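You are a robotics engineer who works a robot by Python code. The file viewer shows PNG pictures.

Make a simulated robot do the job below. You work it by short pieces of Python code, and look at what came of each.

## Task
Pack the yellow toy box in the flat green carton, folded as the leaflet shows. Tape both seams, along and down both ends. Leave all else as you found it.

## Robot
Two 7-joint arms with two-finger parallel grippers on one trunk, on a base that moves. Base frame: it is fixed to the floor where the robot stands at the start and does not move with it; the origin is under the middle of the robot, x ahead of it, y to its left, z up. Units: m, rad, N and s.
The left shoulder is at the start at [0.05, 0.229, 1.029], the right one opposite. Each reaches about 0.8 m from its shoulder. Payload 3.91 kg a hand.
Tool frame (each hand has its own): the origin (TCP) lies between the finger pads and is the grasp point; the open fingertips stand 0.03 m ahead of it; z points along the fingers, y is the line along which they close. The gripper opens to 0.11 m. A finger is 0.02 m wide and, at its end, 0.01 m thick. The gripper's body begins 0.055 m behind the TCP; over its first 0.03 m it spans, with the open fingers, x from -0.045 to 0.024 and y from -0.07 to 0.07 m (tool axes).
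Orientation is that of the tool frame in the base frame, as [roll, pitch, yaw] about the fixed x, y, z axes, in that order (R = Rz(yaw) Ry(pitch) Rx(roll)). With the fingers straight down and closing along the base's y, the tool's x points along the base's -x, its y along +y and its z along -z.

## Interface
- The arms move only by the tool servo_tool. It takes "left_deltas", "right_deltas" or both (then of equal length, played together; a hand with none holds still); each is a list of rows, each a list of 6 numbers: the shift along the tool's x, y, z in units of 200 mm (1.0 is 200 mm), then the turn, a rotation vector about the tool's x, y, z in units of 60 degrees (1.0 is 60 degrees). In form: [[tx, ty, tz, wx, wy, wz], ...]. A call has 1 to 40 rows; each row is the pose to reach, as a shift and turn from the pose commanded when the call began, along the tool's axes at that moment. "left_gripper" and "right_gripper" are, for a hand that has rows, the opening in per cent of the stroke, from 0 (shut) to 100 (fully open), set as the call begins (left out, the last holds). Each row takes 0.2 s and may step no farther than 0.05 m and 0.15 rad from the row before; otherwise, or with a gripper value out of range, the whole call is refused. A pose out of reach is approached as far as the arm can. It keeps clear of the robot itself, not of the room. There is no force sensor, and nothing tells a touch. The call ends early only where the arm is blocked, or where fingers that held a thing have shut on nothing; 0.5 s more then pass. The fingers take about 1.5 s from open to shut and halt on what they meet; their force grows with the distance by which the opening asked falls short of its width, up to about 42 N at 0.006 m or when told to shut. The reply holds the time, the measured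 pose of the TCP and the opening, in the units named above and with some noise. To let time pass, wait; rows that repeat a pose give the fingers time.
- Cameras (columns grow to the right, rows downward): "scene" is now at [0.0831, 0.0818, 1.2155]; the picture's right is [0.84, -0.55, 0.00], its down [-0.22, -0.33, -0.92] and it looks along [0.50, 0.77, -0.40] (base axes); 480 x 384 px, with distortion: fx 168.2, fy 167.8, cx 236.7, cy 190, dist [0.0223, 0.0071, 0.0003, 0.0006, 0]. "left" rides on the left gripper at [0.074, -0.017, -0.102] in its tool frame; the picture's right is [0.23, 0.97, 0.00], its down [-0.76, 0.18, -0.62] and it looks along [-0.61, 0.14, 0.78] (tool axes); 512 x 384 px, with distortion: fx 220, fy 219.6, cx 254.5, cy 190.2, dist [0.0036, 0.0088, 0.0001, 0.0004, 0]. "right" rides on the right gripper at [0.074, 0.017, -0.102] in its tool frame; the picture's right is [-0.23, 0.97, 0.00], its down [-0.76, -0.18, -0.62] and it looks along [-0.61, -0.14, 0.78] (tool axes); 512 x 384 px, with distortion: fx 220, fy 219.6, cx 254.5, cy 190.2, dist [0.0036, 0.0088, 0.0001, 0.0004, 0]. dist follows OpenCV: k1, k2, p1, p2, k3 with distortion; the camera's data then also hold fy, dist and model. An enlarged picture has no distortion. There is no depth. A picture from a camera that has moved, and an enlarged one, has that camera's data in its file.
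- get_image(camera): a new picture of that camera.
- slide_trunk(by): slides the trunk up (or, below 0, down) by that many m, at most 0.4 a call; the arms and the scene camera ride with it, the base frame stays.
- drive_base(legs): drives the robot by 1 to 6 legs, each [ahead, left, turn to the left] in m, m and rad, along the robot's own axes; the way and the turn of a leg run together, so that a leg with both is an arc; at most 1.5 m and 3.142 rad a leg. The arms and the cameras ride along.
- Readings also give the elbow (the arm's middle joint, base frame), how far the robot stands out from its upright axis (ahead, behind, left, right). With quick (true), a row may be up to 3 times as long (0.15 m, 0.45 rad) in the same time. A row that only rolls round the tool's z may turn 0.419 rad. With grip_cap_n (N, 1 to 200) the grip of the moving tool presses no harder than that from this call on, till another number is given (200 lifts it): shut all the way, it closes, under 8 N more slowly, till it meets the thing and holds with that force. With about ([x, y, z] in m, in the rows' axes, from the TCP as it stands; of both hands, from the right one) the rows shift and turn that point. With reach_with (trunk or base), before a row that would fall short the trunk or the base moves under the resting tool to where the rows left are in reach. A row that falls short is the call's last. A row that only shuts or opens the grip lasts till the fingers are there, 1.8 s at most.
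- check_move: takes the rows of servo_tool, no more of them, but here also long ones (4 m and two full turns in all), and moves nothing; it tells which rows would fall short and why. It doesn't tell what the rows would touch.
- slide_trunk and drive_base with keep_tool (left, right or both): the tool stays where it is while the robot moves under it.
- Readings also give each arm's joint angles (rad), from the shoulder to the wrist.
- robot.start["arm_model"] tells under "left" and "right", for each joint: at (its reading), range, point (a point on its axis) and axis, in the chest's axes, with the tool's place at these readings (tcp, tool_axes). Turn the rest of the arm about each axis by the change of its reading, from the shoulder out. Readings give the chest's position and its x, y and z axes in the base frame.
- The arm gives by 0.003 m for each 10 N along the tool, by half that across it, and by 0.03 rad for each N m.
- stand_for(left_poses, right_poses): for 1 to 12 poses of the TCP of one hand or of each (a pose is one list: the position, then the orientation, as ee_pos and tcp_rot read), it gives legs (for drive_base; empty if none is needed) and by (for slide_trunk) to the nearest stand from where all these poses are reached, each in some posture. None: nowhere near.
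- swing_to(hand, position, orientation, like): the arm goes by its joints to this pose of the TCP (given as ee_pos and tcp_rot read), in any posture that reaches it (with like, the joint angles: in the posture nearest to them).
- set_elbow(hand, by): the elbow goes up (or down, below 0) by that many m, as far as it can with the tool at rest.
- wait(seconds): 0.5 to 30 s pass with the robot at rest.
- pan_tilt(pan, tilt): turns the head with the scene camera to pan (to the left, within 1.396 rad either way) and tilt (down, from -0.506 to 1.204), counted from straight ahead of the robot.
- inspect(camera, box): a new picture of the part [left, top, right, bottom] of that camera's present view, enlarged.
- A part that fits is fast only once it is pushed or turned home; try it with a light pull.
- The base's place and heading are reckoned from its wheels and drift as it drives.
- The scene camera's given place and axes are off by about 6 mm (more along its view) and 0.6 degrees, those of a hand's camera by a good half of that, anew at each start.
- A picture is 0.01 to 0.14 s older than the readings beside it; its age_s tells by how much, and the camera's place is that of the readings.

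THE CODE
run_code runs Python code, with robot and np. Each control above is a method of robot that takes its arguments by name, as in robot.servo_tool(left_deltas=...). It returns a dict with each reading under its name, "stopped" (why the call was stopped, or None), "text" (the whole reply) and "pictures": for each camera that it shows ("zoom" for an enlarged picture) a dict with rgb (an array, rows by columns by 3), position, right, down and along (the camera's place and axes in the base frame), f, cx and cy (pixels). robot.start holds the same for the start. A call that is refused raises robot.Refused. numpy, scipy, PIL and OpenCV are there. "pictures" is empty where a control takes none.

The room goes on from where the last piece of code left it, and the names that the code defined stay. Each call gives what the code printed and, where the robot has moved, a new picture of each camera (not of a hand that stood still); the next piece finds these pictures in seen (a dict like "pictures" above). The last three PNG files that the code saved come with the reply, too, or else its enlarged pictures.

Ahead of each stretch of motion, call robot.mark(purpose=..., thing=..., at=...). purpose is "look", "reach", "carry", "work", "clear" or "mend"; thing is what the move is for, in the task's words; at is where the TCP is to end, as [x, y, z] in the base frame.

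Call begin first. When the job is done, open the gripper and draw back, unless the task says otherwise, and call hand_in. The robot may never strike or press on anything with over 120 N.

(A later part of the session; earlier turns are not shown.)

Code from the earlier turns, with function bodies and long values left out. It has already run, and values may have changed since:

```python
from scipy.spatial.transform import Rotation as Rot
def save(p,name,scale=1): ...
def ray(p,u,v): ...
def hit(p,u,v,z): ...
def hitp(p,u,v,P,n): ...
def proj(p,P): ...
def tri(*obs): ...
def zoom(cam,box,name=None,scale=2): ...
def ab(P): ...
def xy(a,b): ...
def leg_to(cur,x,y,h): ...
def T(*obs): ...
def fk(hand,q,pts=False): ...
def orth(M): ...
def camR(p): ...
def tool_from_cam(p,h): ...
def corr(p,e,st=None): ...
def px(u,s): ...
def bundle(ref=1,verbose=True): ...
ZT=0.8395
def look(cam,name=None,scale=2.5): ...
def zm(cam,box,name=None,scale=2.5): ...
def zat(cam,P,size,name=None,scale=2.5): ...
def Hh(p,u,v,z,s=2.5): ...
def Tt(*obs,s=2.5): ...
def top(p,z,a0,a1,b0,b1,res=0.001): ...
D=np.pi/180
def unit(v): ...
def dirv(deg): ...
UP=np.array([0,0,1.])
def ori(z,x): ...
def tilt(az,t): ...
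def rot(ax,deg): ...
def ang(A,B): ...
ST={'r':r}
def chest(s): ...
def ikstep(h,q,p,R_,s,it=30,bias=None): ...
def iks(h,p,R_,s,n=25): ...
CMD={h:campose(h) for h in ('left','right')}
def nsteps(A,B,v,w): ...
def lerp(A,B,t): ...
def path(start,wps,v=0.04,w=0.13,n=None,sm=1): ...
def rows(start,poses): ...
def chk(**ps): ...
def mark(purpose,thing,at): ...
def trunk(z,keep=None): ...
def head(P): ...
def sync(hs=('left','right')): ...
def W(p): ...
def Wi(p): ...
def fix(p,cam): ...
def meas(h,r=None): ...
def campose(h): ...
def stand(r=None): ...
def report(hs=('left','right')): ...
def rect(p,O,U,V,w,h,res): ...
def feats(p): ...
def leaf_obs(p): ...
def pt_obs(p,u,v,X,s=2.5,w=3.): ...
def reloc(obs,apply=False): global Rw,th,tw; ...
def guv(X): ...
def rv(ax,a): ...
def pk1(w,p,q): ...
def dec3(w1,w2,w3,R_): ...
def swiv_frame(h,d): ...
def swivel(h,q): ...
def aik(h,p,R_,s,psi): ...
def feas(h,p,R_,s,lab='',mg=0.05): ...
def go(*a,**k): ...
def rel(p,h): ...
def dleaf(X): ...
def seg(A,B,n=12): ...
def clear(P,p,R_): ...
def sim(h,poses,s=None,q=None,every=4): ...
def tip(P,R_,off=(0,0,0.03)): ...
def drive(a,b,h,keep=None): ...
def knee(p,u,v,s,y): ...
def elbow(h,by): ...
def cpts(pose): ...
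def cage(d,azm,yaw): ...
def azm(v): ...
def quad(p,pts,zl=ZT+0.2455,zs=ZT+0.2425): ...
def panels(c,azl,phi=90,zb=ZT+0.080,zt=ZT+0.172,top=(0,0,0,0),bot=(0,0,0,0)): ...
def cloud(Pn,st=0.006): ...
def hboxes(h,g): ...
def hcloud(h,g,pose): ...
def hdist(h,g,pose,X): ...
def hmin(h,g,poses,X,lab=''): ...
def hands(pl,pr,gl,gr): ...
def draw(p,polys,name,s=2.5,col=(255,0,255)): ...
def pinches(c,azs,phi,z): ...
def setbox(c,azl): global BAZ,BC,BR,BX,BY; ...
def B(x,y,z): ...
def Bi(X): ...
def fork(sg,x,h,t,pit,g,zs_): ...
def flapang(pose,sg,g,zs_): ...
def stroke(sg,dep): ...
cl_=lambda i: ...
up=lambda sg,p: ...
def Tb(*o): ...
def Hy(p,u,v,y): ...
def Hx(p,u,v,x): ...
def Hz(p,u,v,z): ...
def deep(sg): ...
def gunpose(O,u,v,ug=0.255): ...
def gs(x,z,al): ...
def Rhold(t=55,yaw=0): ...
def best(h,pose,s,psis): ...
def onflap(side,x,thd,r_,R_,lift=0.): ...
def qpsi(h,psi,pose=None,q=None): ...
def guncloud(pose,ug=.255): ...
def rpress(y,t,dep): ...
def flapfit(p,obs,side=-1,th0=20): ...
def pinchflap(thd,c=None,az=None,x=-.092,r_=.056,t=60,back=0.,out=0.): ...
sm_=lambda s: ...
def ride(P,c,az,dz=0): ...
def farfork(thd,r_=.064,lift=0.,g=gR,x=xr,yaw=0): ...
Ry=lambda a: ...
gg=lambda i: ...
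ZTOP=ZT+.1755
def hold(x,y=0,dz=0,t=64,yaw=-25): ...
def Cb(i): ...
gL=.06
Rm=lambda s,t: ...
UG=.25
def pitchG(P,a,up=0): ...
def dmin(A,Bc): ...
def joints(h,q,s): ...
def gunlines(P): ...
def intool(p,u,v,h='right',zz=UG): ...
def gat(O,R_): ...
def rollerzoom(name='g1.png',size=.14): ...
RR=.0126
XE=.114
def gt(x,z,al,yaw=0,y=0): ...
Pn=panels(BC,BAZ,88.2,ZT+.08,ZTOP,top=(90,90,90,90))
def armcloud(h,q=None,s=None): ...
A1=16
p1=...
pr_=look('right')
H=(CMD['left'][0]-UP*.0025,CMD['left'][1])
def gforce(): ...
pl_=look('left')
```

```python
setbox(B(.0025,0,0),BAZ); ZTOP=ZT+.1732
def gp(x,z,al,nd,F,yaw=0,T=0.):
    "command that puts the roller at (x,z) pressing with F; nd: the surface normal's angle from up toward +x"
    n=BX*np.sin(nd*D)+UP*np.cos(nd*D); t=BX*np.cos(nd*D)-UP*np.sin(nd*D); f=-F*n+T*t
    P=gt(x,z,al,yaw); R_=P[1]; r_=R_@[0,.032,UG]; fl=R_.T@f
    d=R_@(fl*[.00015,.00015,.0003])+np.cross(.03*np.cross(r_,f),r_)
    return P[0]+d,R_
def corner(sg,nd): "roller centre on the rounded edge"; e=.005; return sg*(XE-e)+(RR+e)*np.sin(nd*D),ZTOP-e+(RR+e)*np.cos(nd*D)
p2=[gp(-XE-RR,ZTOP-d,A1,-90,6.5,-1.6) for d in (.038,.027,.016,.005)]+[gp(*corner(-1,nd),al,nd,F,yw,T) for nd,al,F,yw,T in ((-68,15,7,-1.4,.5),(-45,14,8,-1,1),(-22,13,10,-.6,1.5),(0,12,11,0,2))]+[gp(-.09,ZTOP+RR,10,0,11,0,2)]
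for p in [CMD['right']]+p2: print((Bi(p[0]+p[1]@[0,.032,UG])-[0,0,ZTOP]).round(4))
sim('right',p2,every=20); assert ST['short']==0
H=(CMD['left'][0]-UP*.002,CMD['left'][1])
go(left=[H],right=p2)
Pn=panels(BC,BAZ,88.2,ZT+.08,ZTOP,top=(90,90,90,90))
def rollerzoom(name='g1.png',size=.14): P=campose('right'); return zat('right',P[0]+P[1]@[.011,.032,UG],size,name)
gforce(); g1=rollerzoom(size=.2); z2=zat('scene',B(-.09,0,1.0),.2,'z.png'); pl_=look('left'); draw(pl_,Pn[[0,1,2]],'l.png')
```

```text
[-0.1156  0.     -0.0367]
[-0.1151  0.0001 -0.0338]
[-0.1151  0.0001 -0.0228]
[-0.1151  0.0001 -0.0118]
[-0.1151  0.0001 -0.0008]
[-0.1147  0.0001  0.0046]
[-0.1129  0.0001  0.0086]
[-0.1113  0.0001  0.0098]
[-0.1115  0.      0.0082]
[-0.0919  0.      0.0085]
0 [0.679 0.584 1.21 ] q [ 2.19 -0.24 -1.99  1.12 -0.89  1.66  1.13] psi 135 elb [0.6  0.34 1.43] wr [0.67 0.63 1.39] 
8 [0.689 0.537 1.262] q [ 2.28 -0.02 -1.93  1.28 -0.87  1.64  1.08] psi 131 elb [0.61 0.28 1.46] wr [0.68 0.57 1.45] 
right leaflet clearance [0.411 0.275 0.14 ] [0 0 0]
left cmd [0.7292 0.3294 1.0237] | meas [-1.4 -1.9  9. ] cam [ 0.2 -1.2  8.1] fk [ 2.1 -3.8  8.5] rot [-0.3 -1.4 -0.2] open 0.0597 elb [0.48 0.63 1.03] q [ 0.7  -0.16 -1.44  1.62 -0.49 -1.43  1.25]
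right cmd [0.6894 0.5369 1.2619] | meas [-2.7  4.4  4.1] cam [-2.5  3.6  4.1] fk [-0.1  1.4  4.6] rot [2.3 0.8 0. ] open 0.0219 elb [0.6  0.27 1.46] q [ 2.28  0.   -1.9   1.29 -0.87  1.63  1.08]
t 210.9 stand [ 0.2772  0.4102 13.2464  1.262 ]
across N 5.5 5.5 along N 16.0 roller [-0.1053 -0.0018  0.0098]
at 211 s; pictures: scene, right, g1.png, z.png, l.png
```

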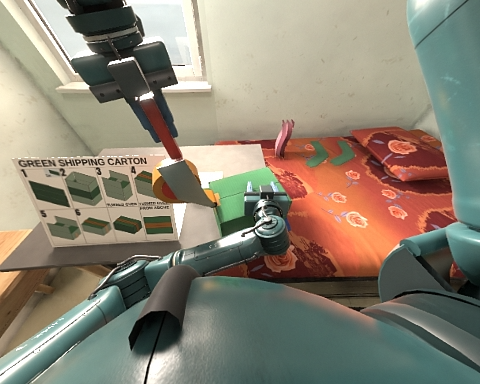

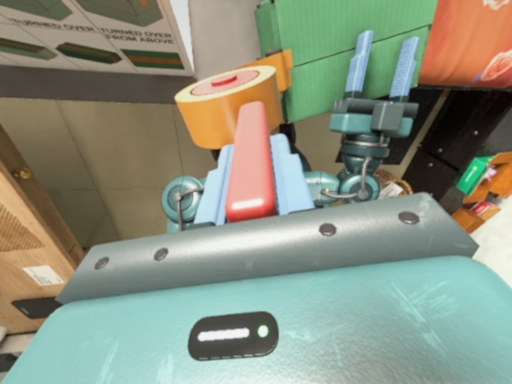

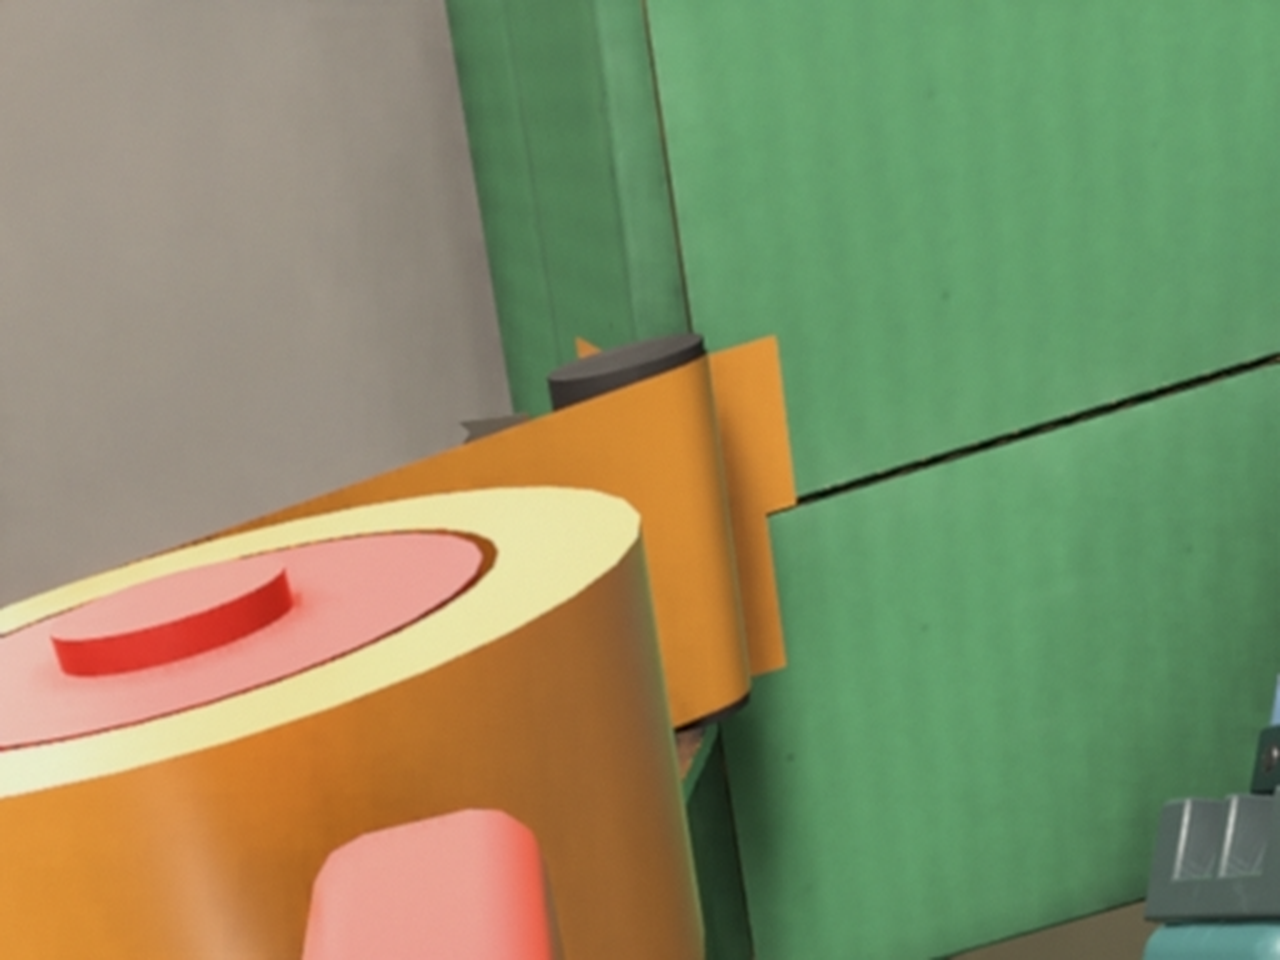

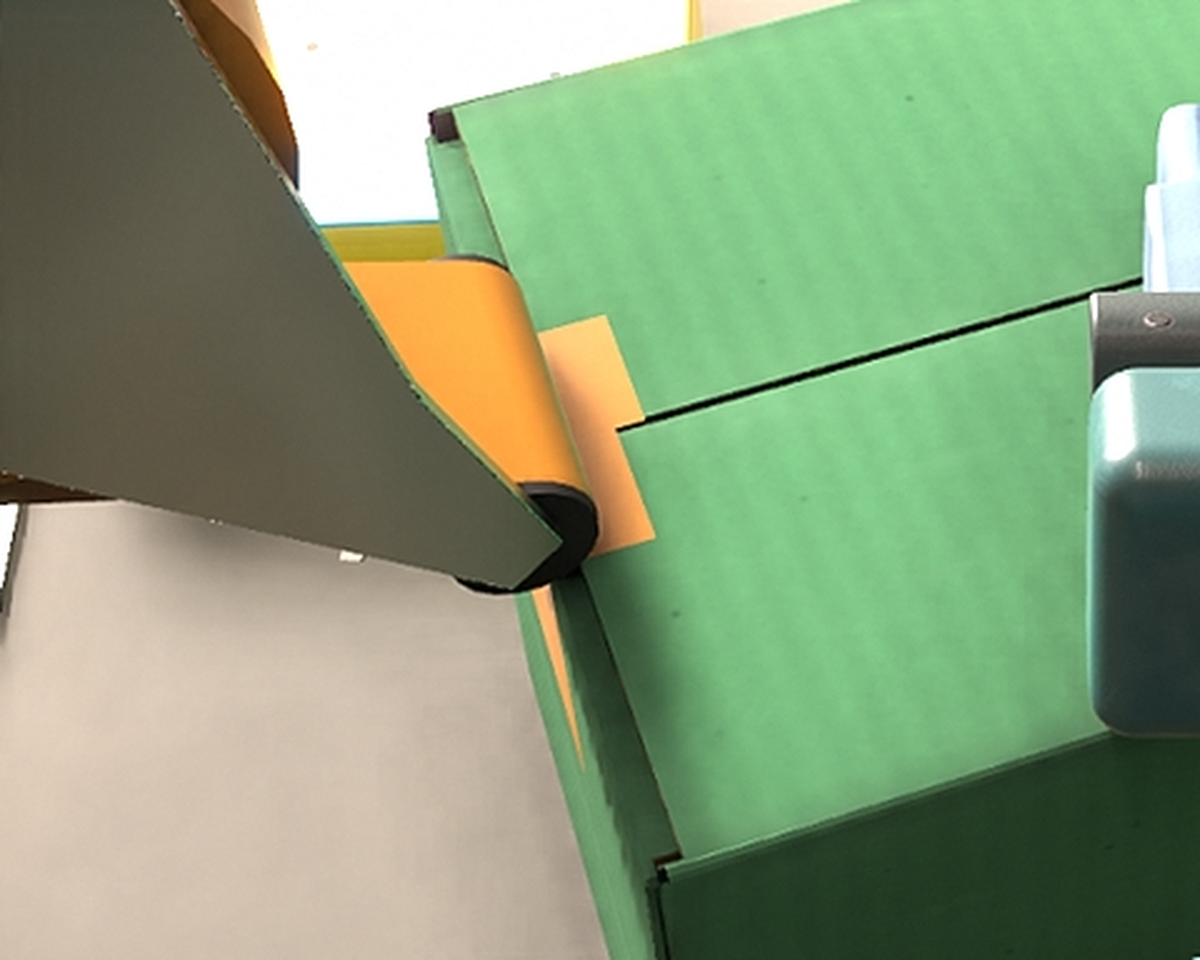

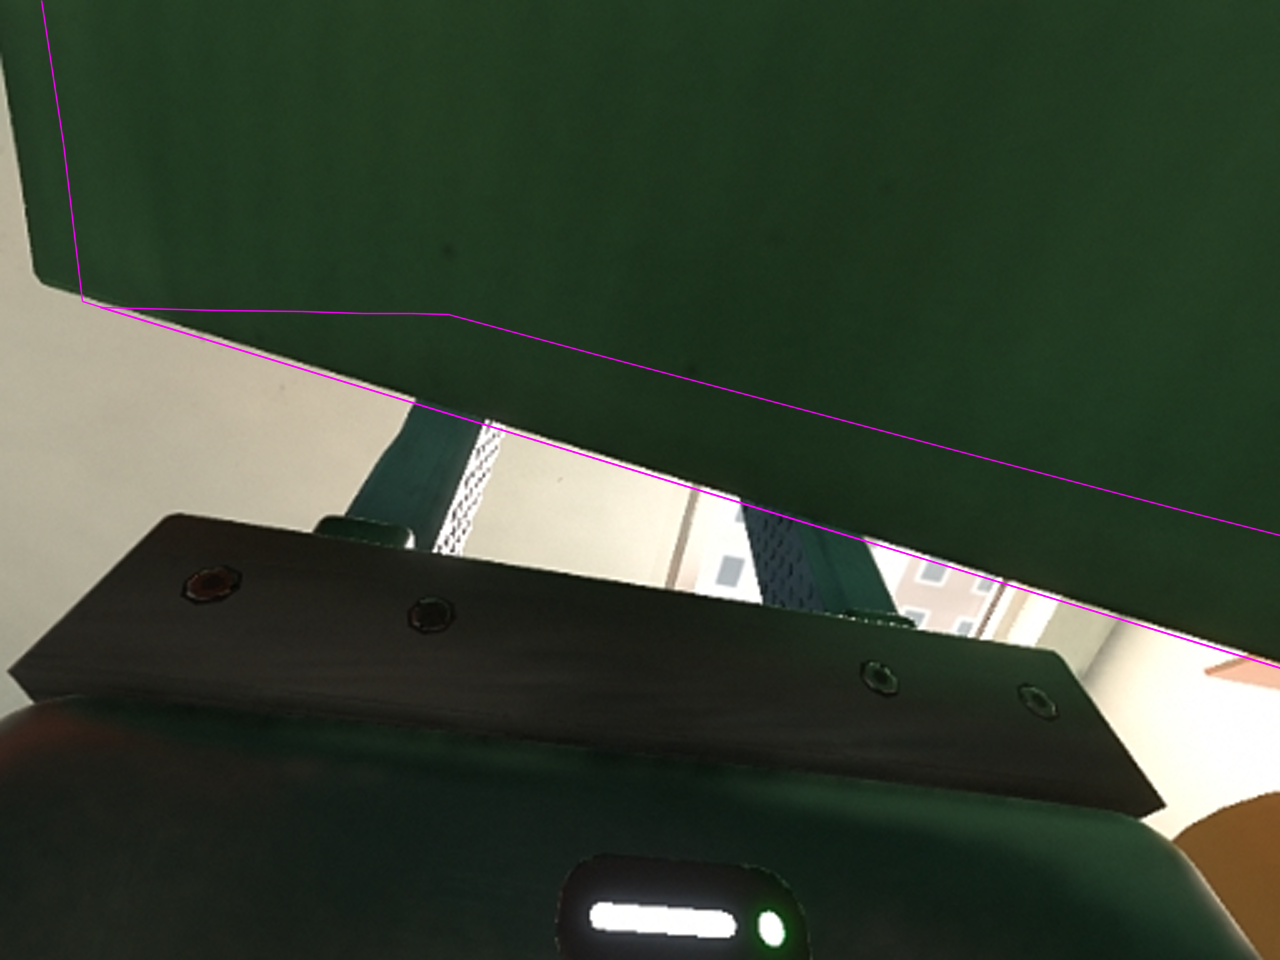

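```python
setbox(B(.0055,0,0),BAZ); Pn=panels(BC,BAZ,88.2,ZT+.08,ZTOP,top=(90,90,90,90))
print('tape low end',Hx(g1,576,338,-XE)-[0,0,ZTOP-ZT],Hy(z2,585,772,-.024)-[0,0,ZTOP-ZT],'front corners',Tb((g1,776,336),(z2,606,315)),Tb((g1,786,666),(z2,656,538)))
p3=[gp(x,ZTOP+RR,al,0,10,0,2.5) for x,al in ((-.088,9),(-.072,6),(-.055,3),(-.04,1))]
print([round(dmin(guncloud(p),hcloud('left',gL,CMD['left']))*1e3) for p in p3])
go(right=p3)
gforce(); g1=rollerzoom(size=.25); z2=zat('scene',B(-.07,0,1.0),.24,'z.png'); pl_=look('left'); draw(pl_,Pn[[0,1,2]],'l.png')
```

```text
tape low end [-0.114   0.0266 -0.0161] [-0.109  -0.024  -0.0591] front corners (array([-0.0869,  0.0217,  0.1761]), 0.0003) (array([-0.0913, -0.0258,  0.1757]), 0.0004)
[45, 33, 23, 12]
right cmd [0.7173 0.4426 1.272 ] | meas [-0.4 -0.6  2.6] cam [-1.2 -0.9  3.5] fk [ 2.2 -3.8  2. ] rot [-0.5 -0.3  0.2] open 0.0219 elb [0.61 0.16 1.46] q [ 2.32  0.36 -1.94  1.54 -0.89  1.57  0.98]
t 212.2 stand [ 0.2772  0.4103 13.2464  1.26  ]
across N -1.3 -1.4 along N 10.0 roller [-0.0338 -0.0008  0.0138]
at 212 s; pictures: scene, right, g1.png, z.png, l.png
```

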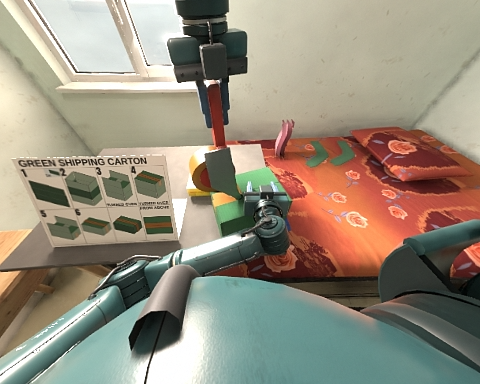

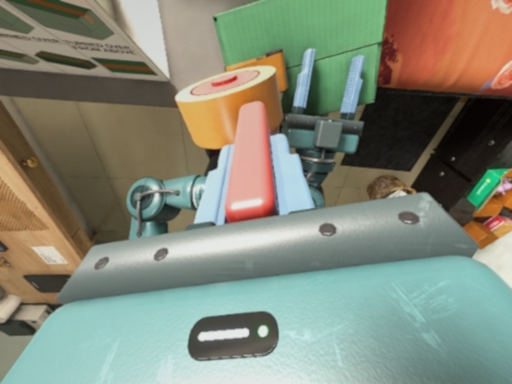

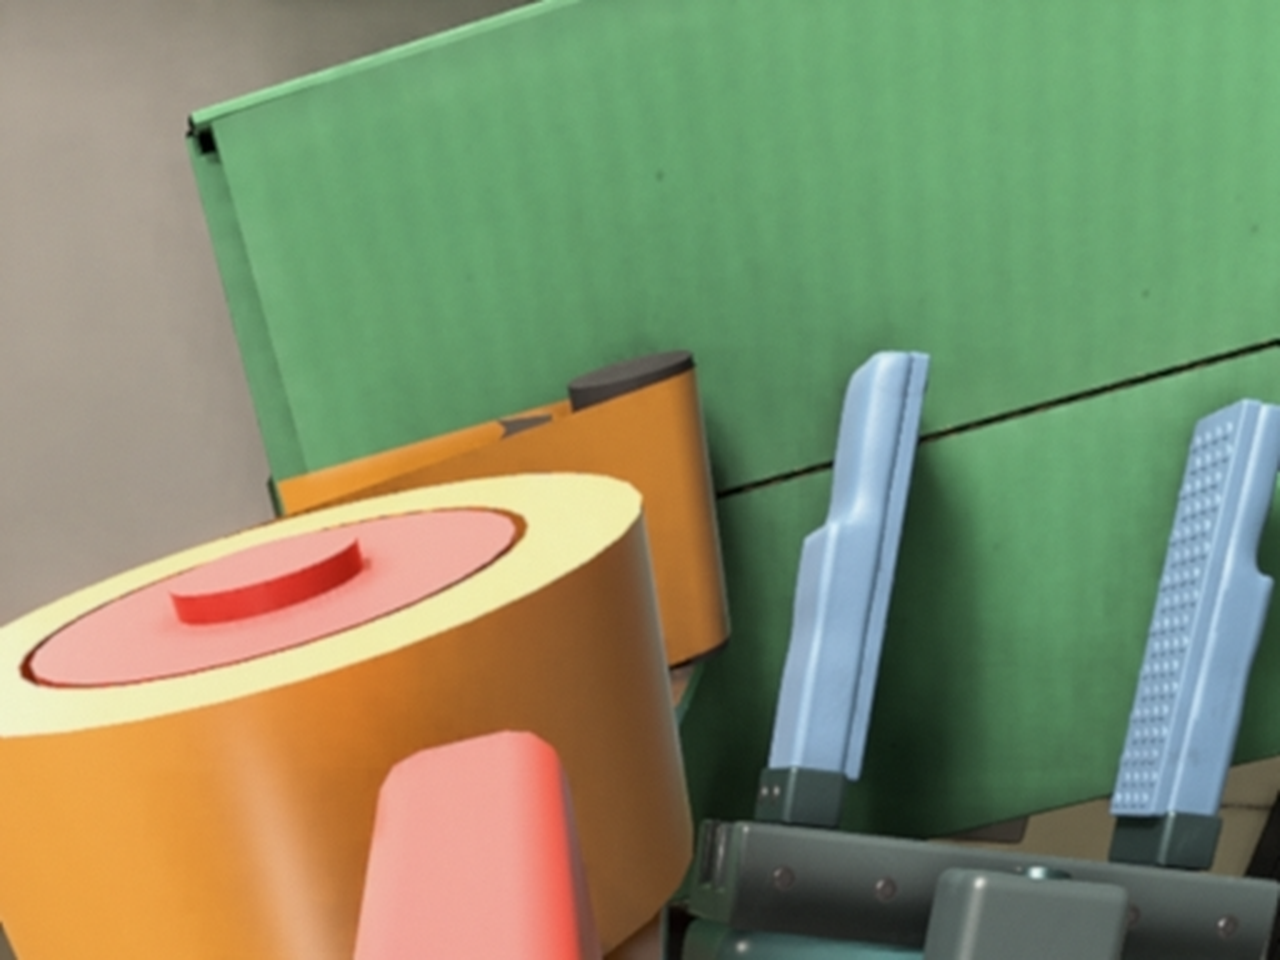

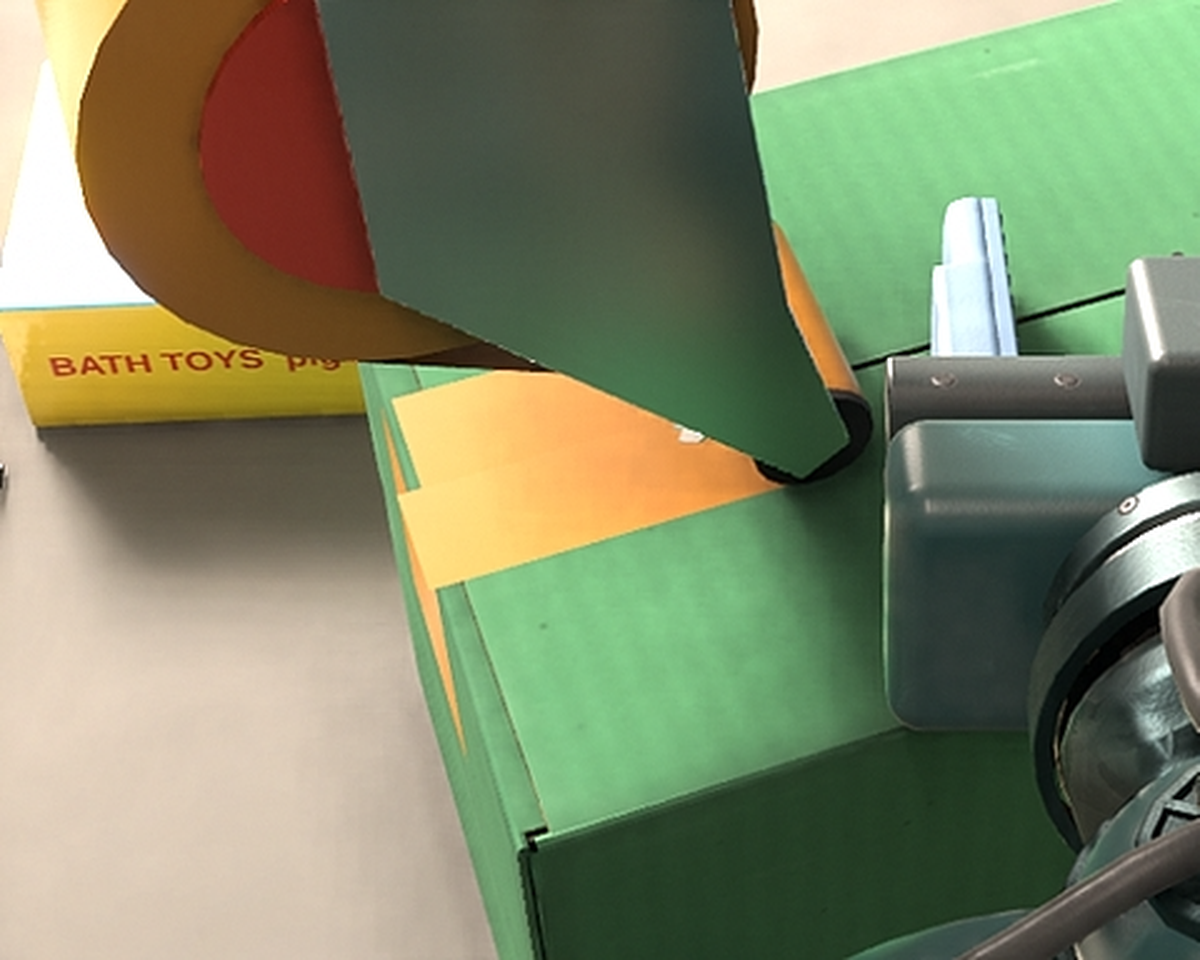

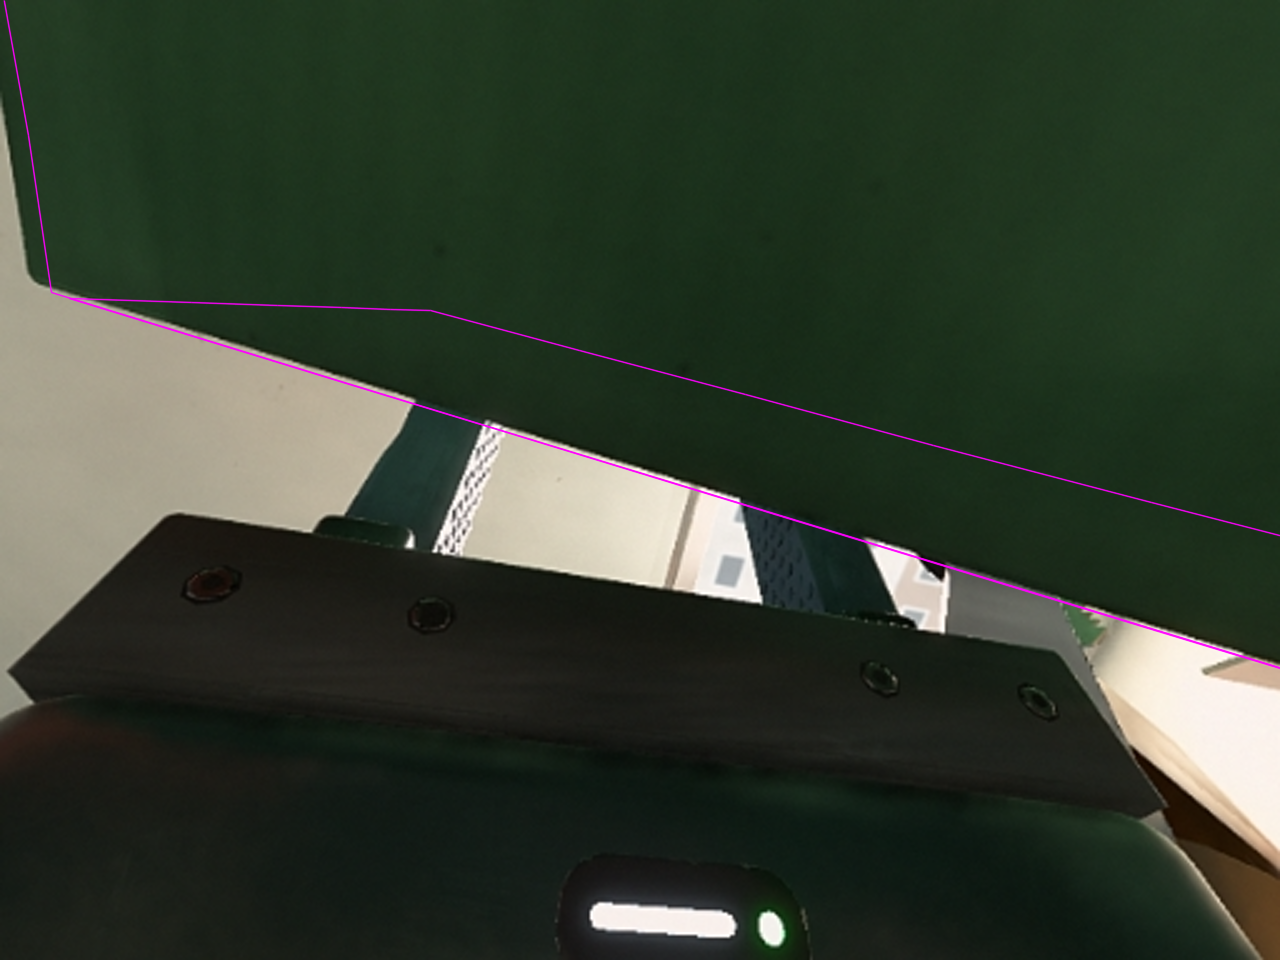

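```python
setbox(B(.001,-.001,0),BAZ); ZTOP=ZT+.174; Pn=panels(BC,BAZ,88.2,ZT+.08,ZTOP,top=(90,90,90,90))
print(Bi(CMD['left'][0]+CMD['left'][1]@[.01,0,.03]))
pl=[hold(.043,-.002,.004),hold(.04,-.035,.012),hold(.028,-.068,.018),hold(.0,-.08,.02),hold(-.03,-.08,.02)]
p4=[gp(x,ZTOP+RR,al,0,14,0,0) for x,al in ((-.034,1),(-.034,0),(-.03,-1),(-.02,-3),(-.006,-6))]
print([round(dmin(guncloud(p),hcloud('left',gL,l))*1e3) for p,l in zip(p4,pl)]); sim('left',pl,every=9); assert ST['short']==0
go(left=pl,right=p4)
gforce(); g1=rollerzoom(size=.3); draw(g1,Pn[[1,7]],'g1.png'); z2=zat('scene',B(-.0,0,1.0),.34); draw(z2,Pn[[1,7]],'z.png')
```

```text
[0.0452 0.0036 1.004 ]
[13, 21, 27, 36, 40]
0 [0.723 0.33  1.037] q [ 0.7  -0.15 -1.43  1.68 -0.46 -1.46  1.22] psi 42 elb [0.48 0.63 1.03] wr [0.55 0.34 1.1 ] 
4 [0.628 0.378 1.053] q [ 0.62  0.01 -1.54  2.09 -0.56 -1.71  1.17] psi 40 elb [0.45 0.67 1.01] wr [0.45 0.39 1.12] 
left leaflet clearance [0.187 0.201 0.231] [0 0 0]
left cmd [0.6277 0.378  1.0532] | meas [ 1.   0.1 -0.7] cam [ 0.7 -0.  -1. ] fk [ 2.2 -2.1 -2. ] rot [-0.2  0.1  0. ] open 0.0597 elb [0.45 0.67 1.01] q [ 0.62  0.   -1.54  2.07 -0.55 -1.71  1.18]
right cmd [0.7341 0.3824 1.2739] | meas [ 0.1 -0.7  4. ] cam [ 1.  -0.9  4.3] fk [ 2.4 -3.1  3.8] rot [-0.4 -0.1 -0.2] open 0.0219 elb [0.61 0.1  1.44] q [ 2.32  0.59 -1.94  1.62 -0.9   1.55  0.88]
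t 214.1 stand [ 0.2772  0.4103 13.2464  1.2605]
across N -0.8 -1.0 along N 14.0 roller [-0.0033  0.0005  0.0127]
at 214 s; pictures: scene, right, left, g1.png, z.png
```

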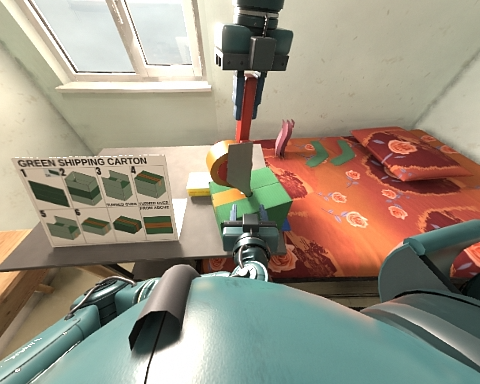

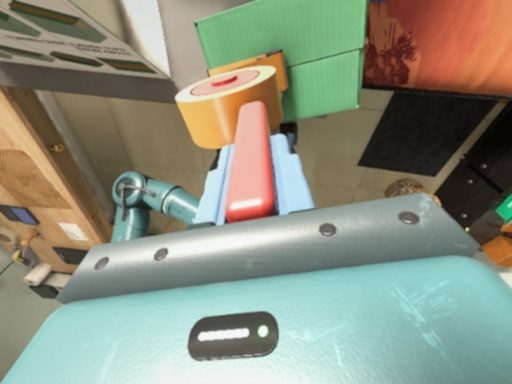

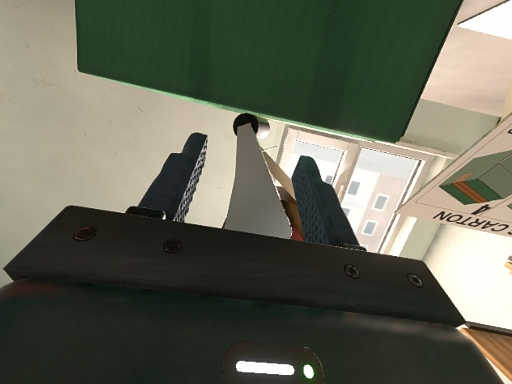

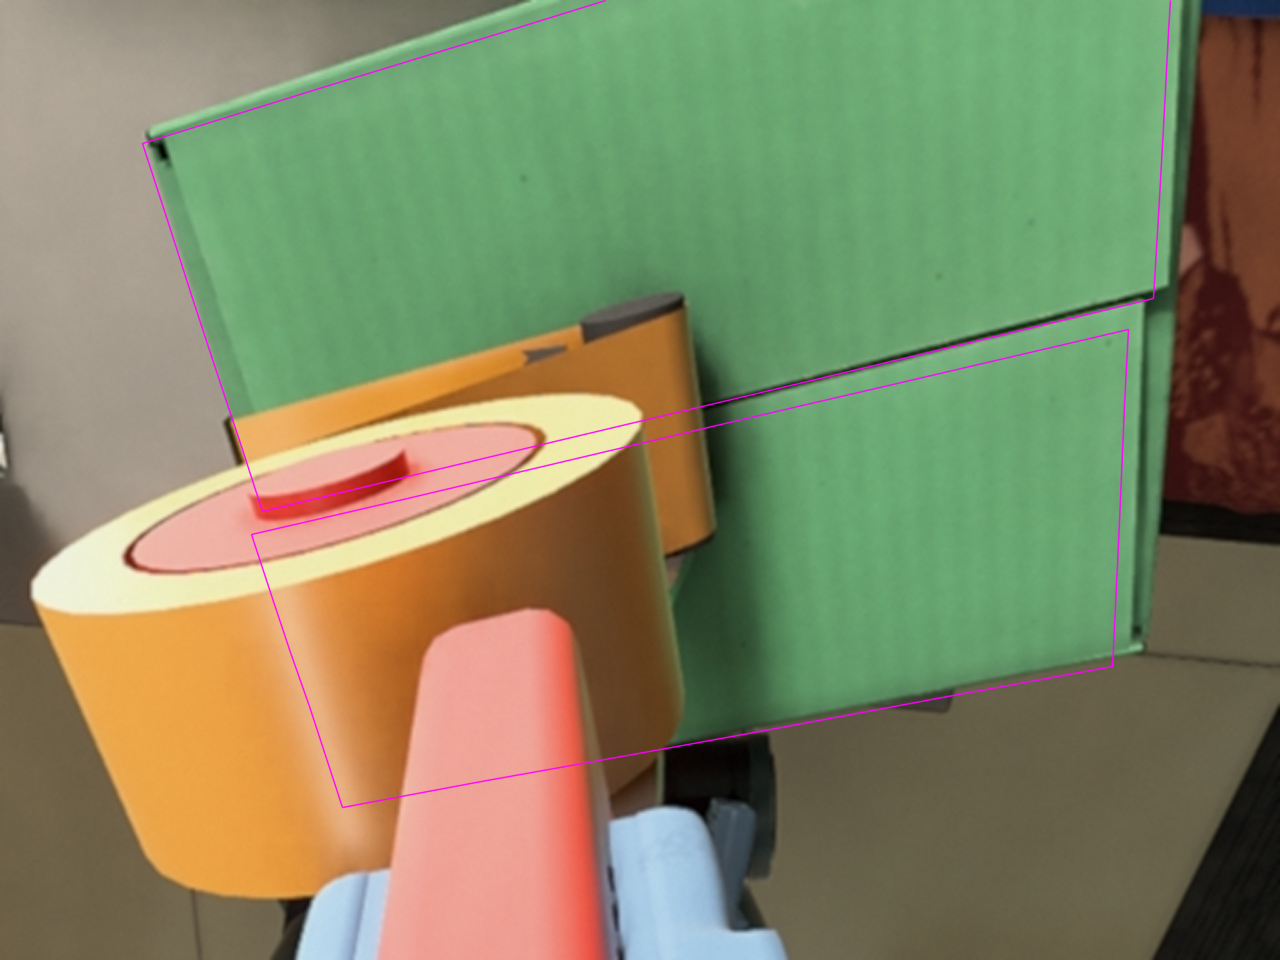

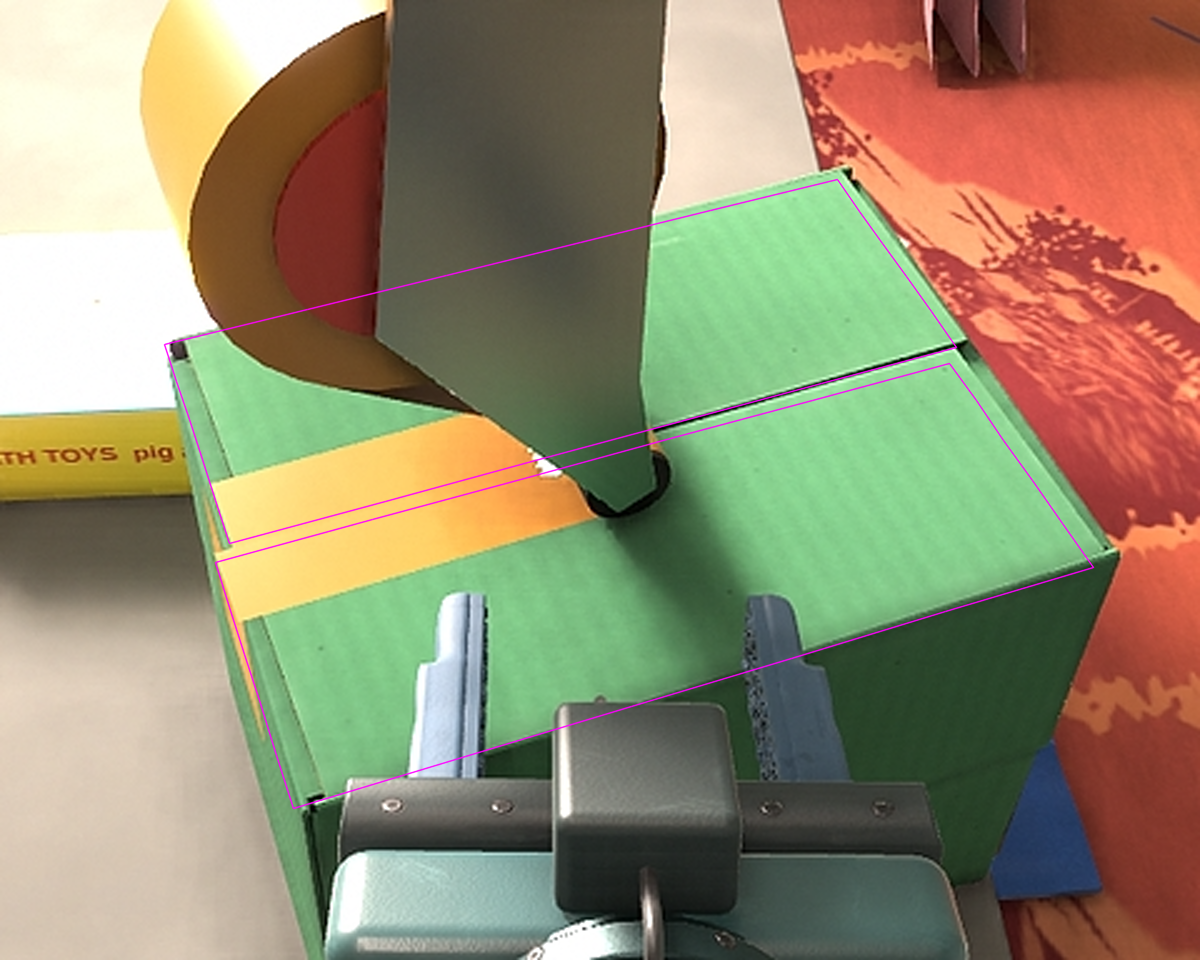

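```python
a1,_=Tb((g1,1141,300),(z2,955,348)); a2,_=Tb((g1,1167,287),(z2,968,341)); a3,_=Tb((g1,165,141),(z2,186,341)); print(a1,a2,a3,Bi(Hh(z2,655,431,ZTOP)),Bi(Hh(z2,955,346,ZTOP)))
setbox(B(.0045,.002,0),BAZ); Pn=panels(BC,BAZ,88.2,ZT+.08,ZTOP,top=(90,90,90,90)); CARTON=cloud(Pn,.004)
def hook(gap=0,dz=0,t=64,yaw=-20,rho=19,g=.06,y=.003):
    R_=Rhold(t,yaw)@rot(UP,-rho); a=R_@[.01,g/2,.03]; b=R_@[.01,-g/2,.03]
    P=B(-XE-gap,y,0)-a; P[2]=ZTOP+dz-b[2]; return P,R_
K=hook(); print('wall',Bi(K[0]+K[1]@[.01,.03,.03])-[0,0,ZTOP],'top',Bi(K[0]+K[1]@[.01,-.03,.03])-[0,0,ZTOP])
pl=path(CMD['left'],[hook(.008,.028,rho=10,y=-.02),hook(.004,.004)],n=5)+[hook(.0005,-.003)]
hmin('left',gL,pl[:-1],CARTON); hmin('left',gL,pl,guncloud(CMD['right']),'gun'); sim('left',pl,every=9); assert ST['short']==0
p5=[gp(x,ZTOP+RR,al,0,F,0,1) for x,al,F in ((.008,-11,12),(.022,-16,11),(.036,-21,10),(.05,-26,9),(.064,-31,9),(.077,-36,8.5),(.089,-40,8.5),(.098,-43,8.5))]
q=sim('right',p5+[gp(*corner(1,nd),-50,nd,7) for nd in (30,60,90)]+[gp(XE+RR,ZTOP-.06,-55,90,7)],every=3)
```

```text
[0.1097 0.0023 0.174 ] [0.1149 0.0037 0.1738] [-0.1003  0.0805  0.1743] [0.0162 0.0015 1.0135] [0.1111 0.0029 1.0135]
wall [-0.114   0.003  -0.0176] top [-0.0578 -0.0084  0.    ]
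 left {'f+': (7, 4), 'f-': (5, 4), 'F+': (14, 4), 'F-': (15, 4), 'body': (19, 4), 'side': (69, 4), 'wrist': (54, 4), 'cam': (44, 4)}
gun left {'f+': (33, 0), 'f-': (17, 2), 'F+': (37, 1), 'F-': (16, 3), 'body': (31, 4), 'side': (37, 4), 'wrist': (62, 5), 'cam': (109, 5)}
0 [0.64  0.401 1.055] q [ 0.62  0.07 -1.47  2.13 -0.49 -1.69  1.19] psi 40 elb [0.45 0.69 1.01] wr [0.46 0.41 1.13] 
5 [0.691 0.453 1.023] q [ 0.56  0.22 -1.27  2.08 -0.35 -1.45  1.38] psi 39 elb [0.43 0.73 1.  ] wr [0.52 0.46 1.11] 
left leaflet clearance [0.204 0.219 0.141] [0 0 4]
0 [0.749 0.34  1.274] q [ 2.31  0.74 -1.94  1.65 -0.9   1.54  0.79] psi 107 elb [0.6  0.05 1.42] wr [0.76 0.31 1.46] 
3 [0.78  0.235 1.26 ] q [ 2.24  1.05 -1.94  1.57 -0.84  1.59  0.48] psi 93 elb [ 0.57 -0.02  1.36] wr [0.8  0.16 1.43] 
6 [0.807 0.143 1.231] q [ 2.11  1.2  -1.95  1.31 -0.72  1.68  0.14] psi 91 elb [ 0.56 -0.05  1.32] wr [0.84 0.03 1.38] 
9 [0.823 0.088 1.204] q [ 1.97  1.19 -1.96  1.03 -0.57  1.8  -0.11] psi 95 elb [ 0.56 -0.05  1.3 ] wr [ 0.86 -0.05  1.33] 
11 [0.828 0.074 1.129] q [ 1.76  1.17 -1.99  0.92 -0.46  1.76 -0.32] psi 104 elb [ 0.58 -0.04  1.28] wr [ 0.87 -0.08  1.24] 
right leaflet clearance [0.553 0.425 0.293] [0 0 0]
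at 214 s; pictures: none, as the robot has not moved
```

```python
p5=[gp(x,ZTOP+RR,al,0,12,0,1) for x,al in ((-.007,-9),(-.005,-12),(-.003,-15),(-.001,-18),(.001,-21),(.003,-24))]+[gp(x,ZTOP+RR,al,0,F,0,1) for x,al,F in ((.012,-27,11),(.026,-30,10.5),(.04,-33,10),(.054,-36,9.5),(.068,-39,9),(.082,-41,8.5),(.095,-43,8.5))]
sim('right',p5,every=20); assert ST['short']==0
go(left=pl,right=p5)
gforce(); g1=rollerzoom(size=.3); draw(g1,Pn[[1,7,3]],'g1.png'); z2=zat('scene',B(.02,0,1.0),.36); draw(z2,Pn[[1,7]],'z.png'); pl_=look('left'); draw(pl_,Pn[[0,9]],'l.png')
```

```text
0 [0.742 0.364 1.274] q [ 2.31  0.66 -1.94  1.64 -0.9   1.53  0.85] psi 110 elb [0.61 0.07 1.43] wr [0.75 0.34 1.46] 
12 [0.812 0.126 1.222] q [ 2.06  1.21 -1.94  1.24 -0.68  1.71  0.07] psi 91 elb [ 0.56 -0.05  1.31] wr [0.85 0.   1.36] 
right leaflet clearance [0.553 0.408 0.276] [0 0 0]
left cmd [0.6912 0.4534 1.0234] | meas [1.6 0.1 2.3] cam [ 1.3 -0.1  1.5] fk [ 2.8 -3.2  1.4] rot [-0.7 -0.5  0.2] open 0.0601 elb [0.42 0.73 1.  ] q [ 0.55  0.2  -1.26  2.07 -0.36 -1.44  1.38]
right cmd [0.8121 0.1264 1.2225] | meas [ 0.5 -1.2  3.6] cam [1.1 1.2 4.6] fk [ 3.1 -2.   2.5] rot [1.8 0.6 0.2] open 0.0219 elb [ 0.56 -0.04  1.31] q [ 2.03  1.2  -1.9   1.2  -0.66  1.73  0.05]
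t 217.1 stand [ 0.2772  0.4103 13.2464  1.2604]
across N 4.4 4.4 along N 10.0 roller [0.0965 0.0007 0.0134]
at 217 s; pictures: scene, right, left, g1.png, z.png, l.png
```

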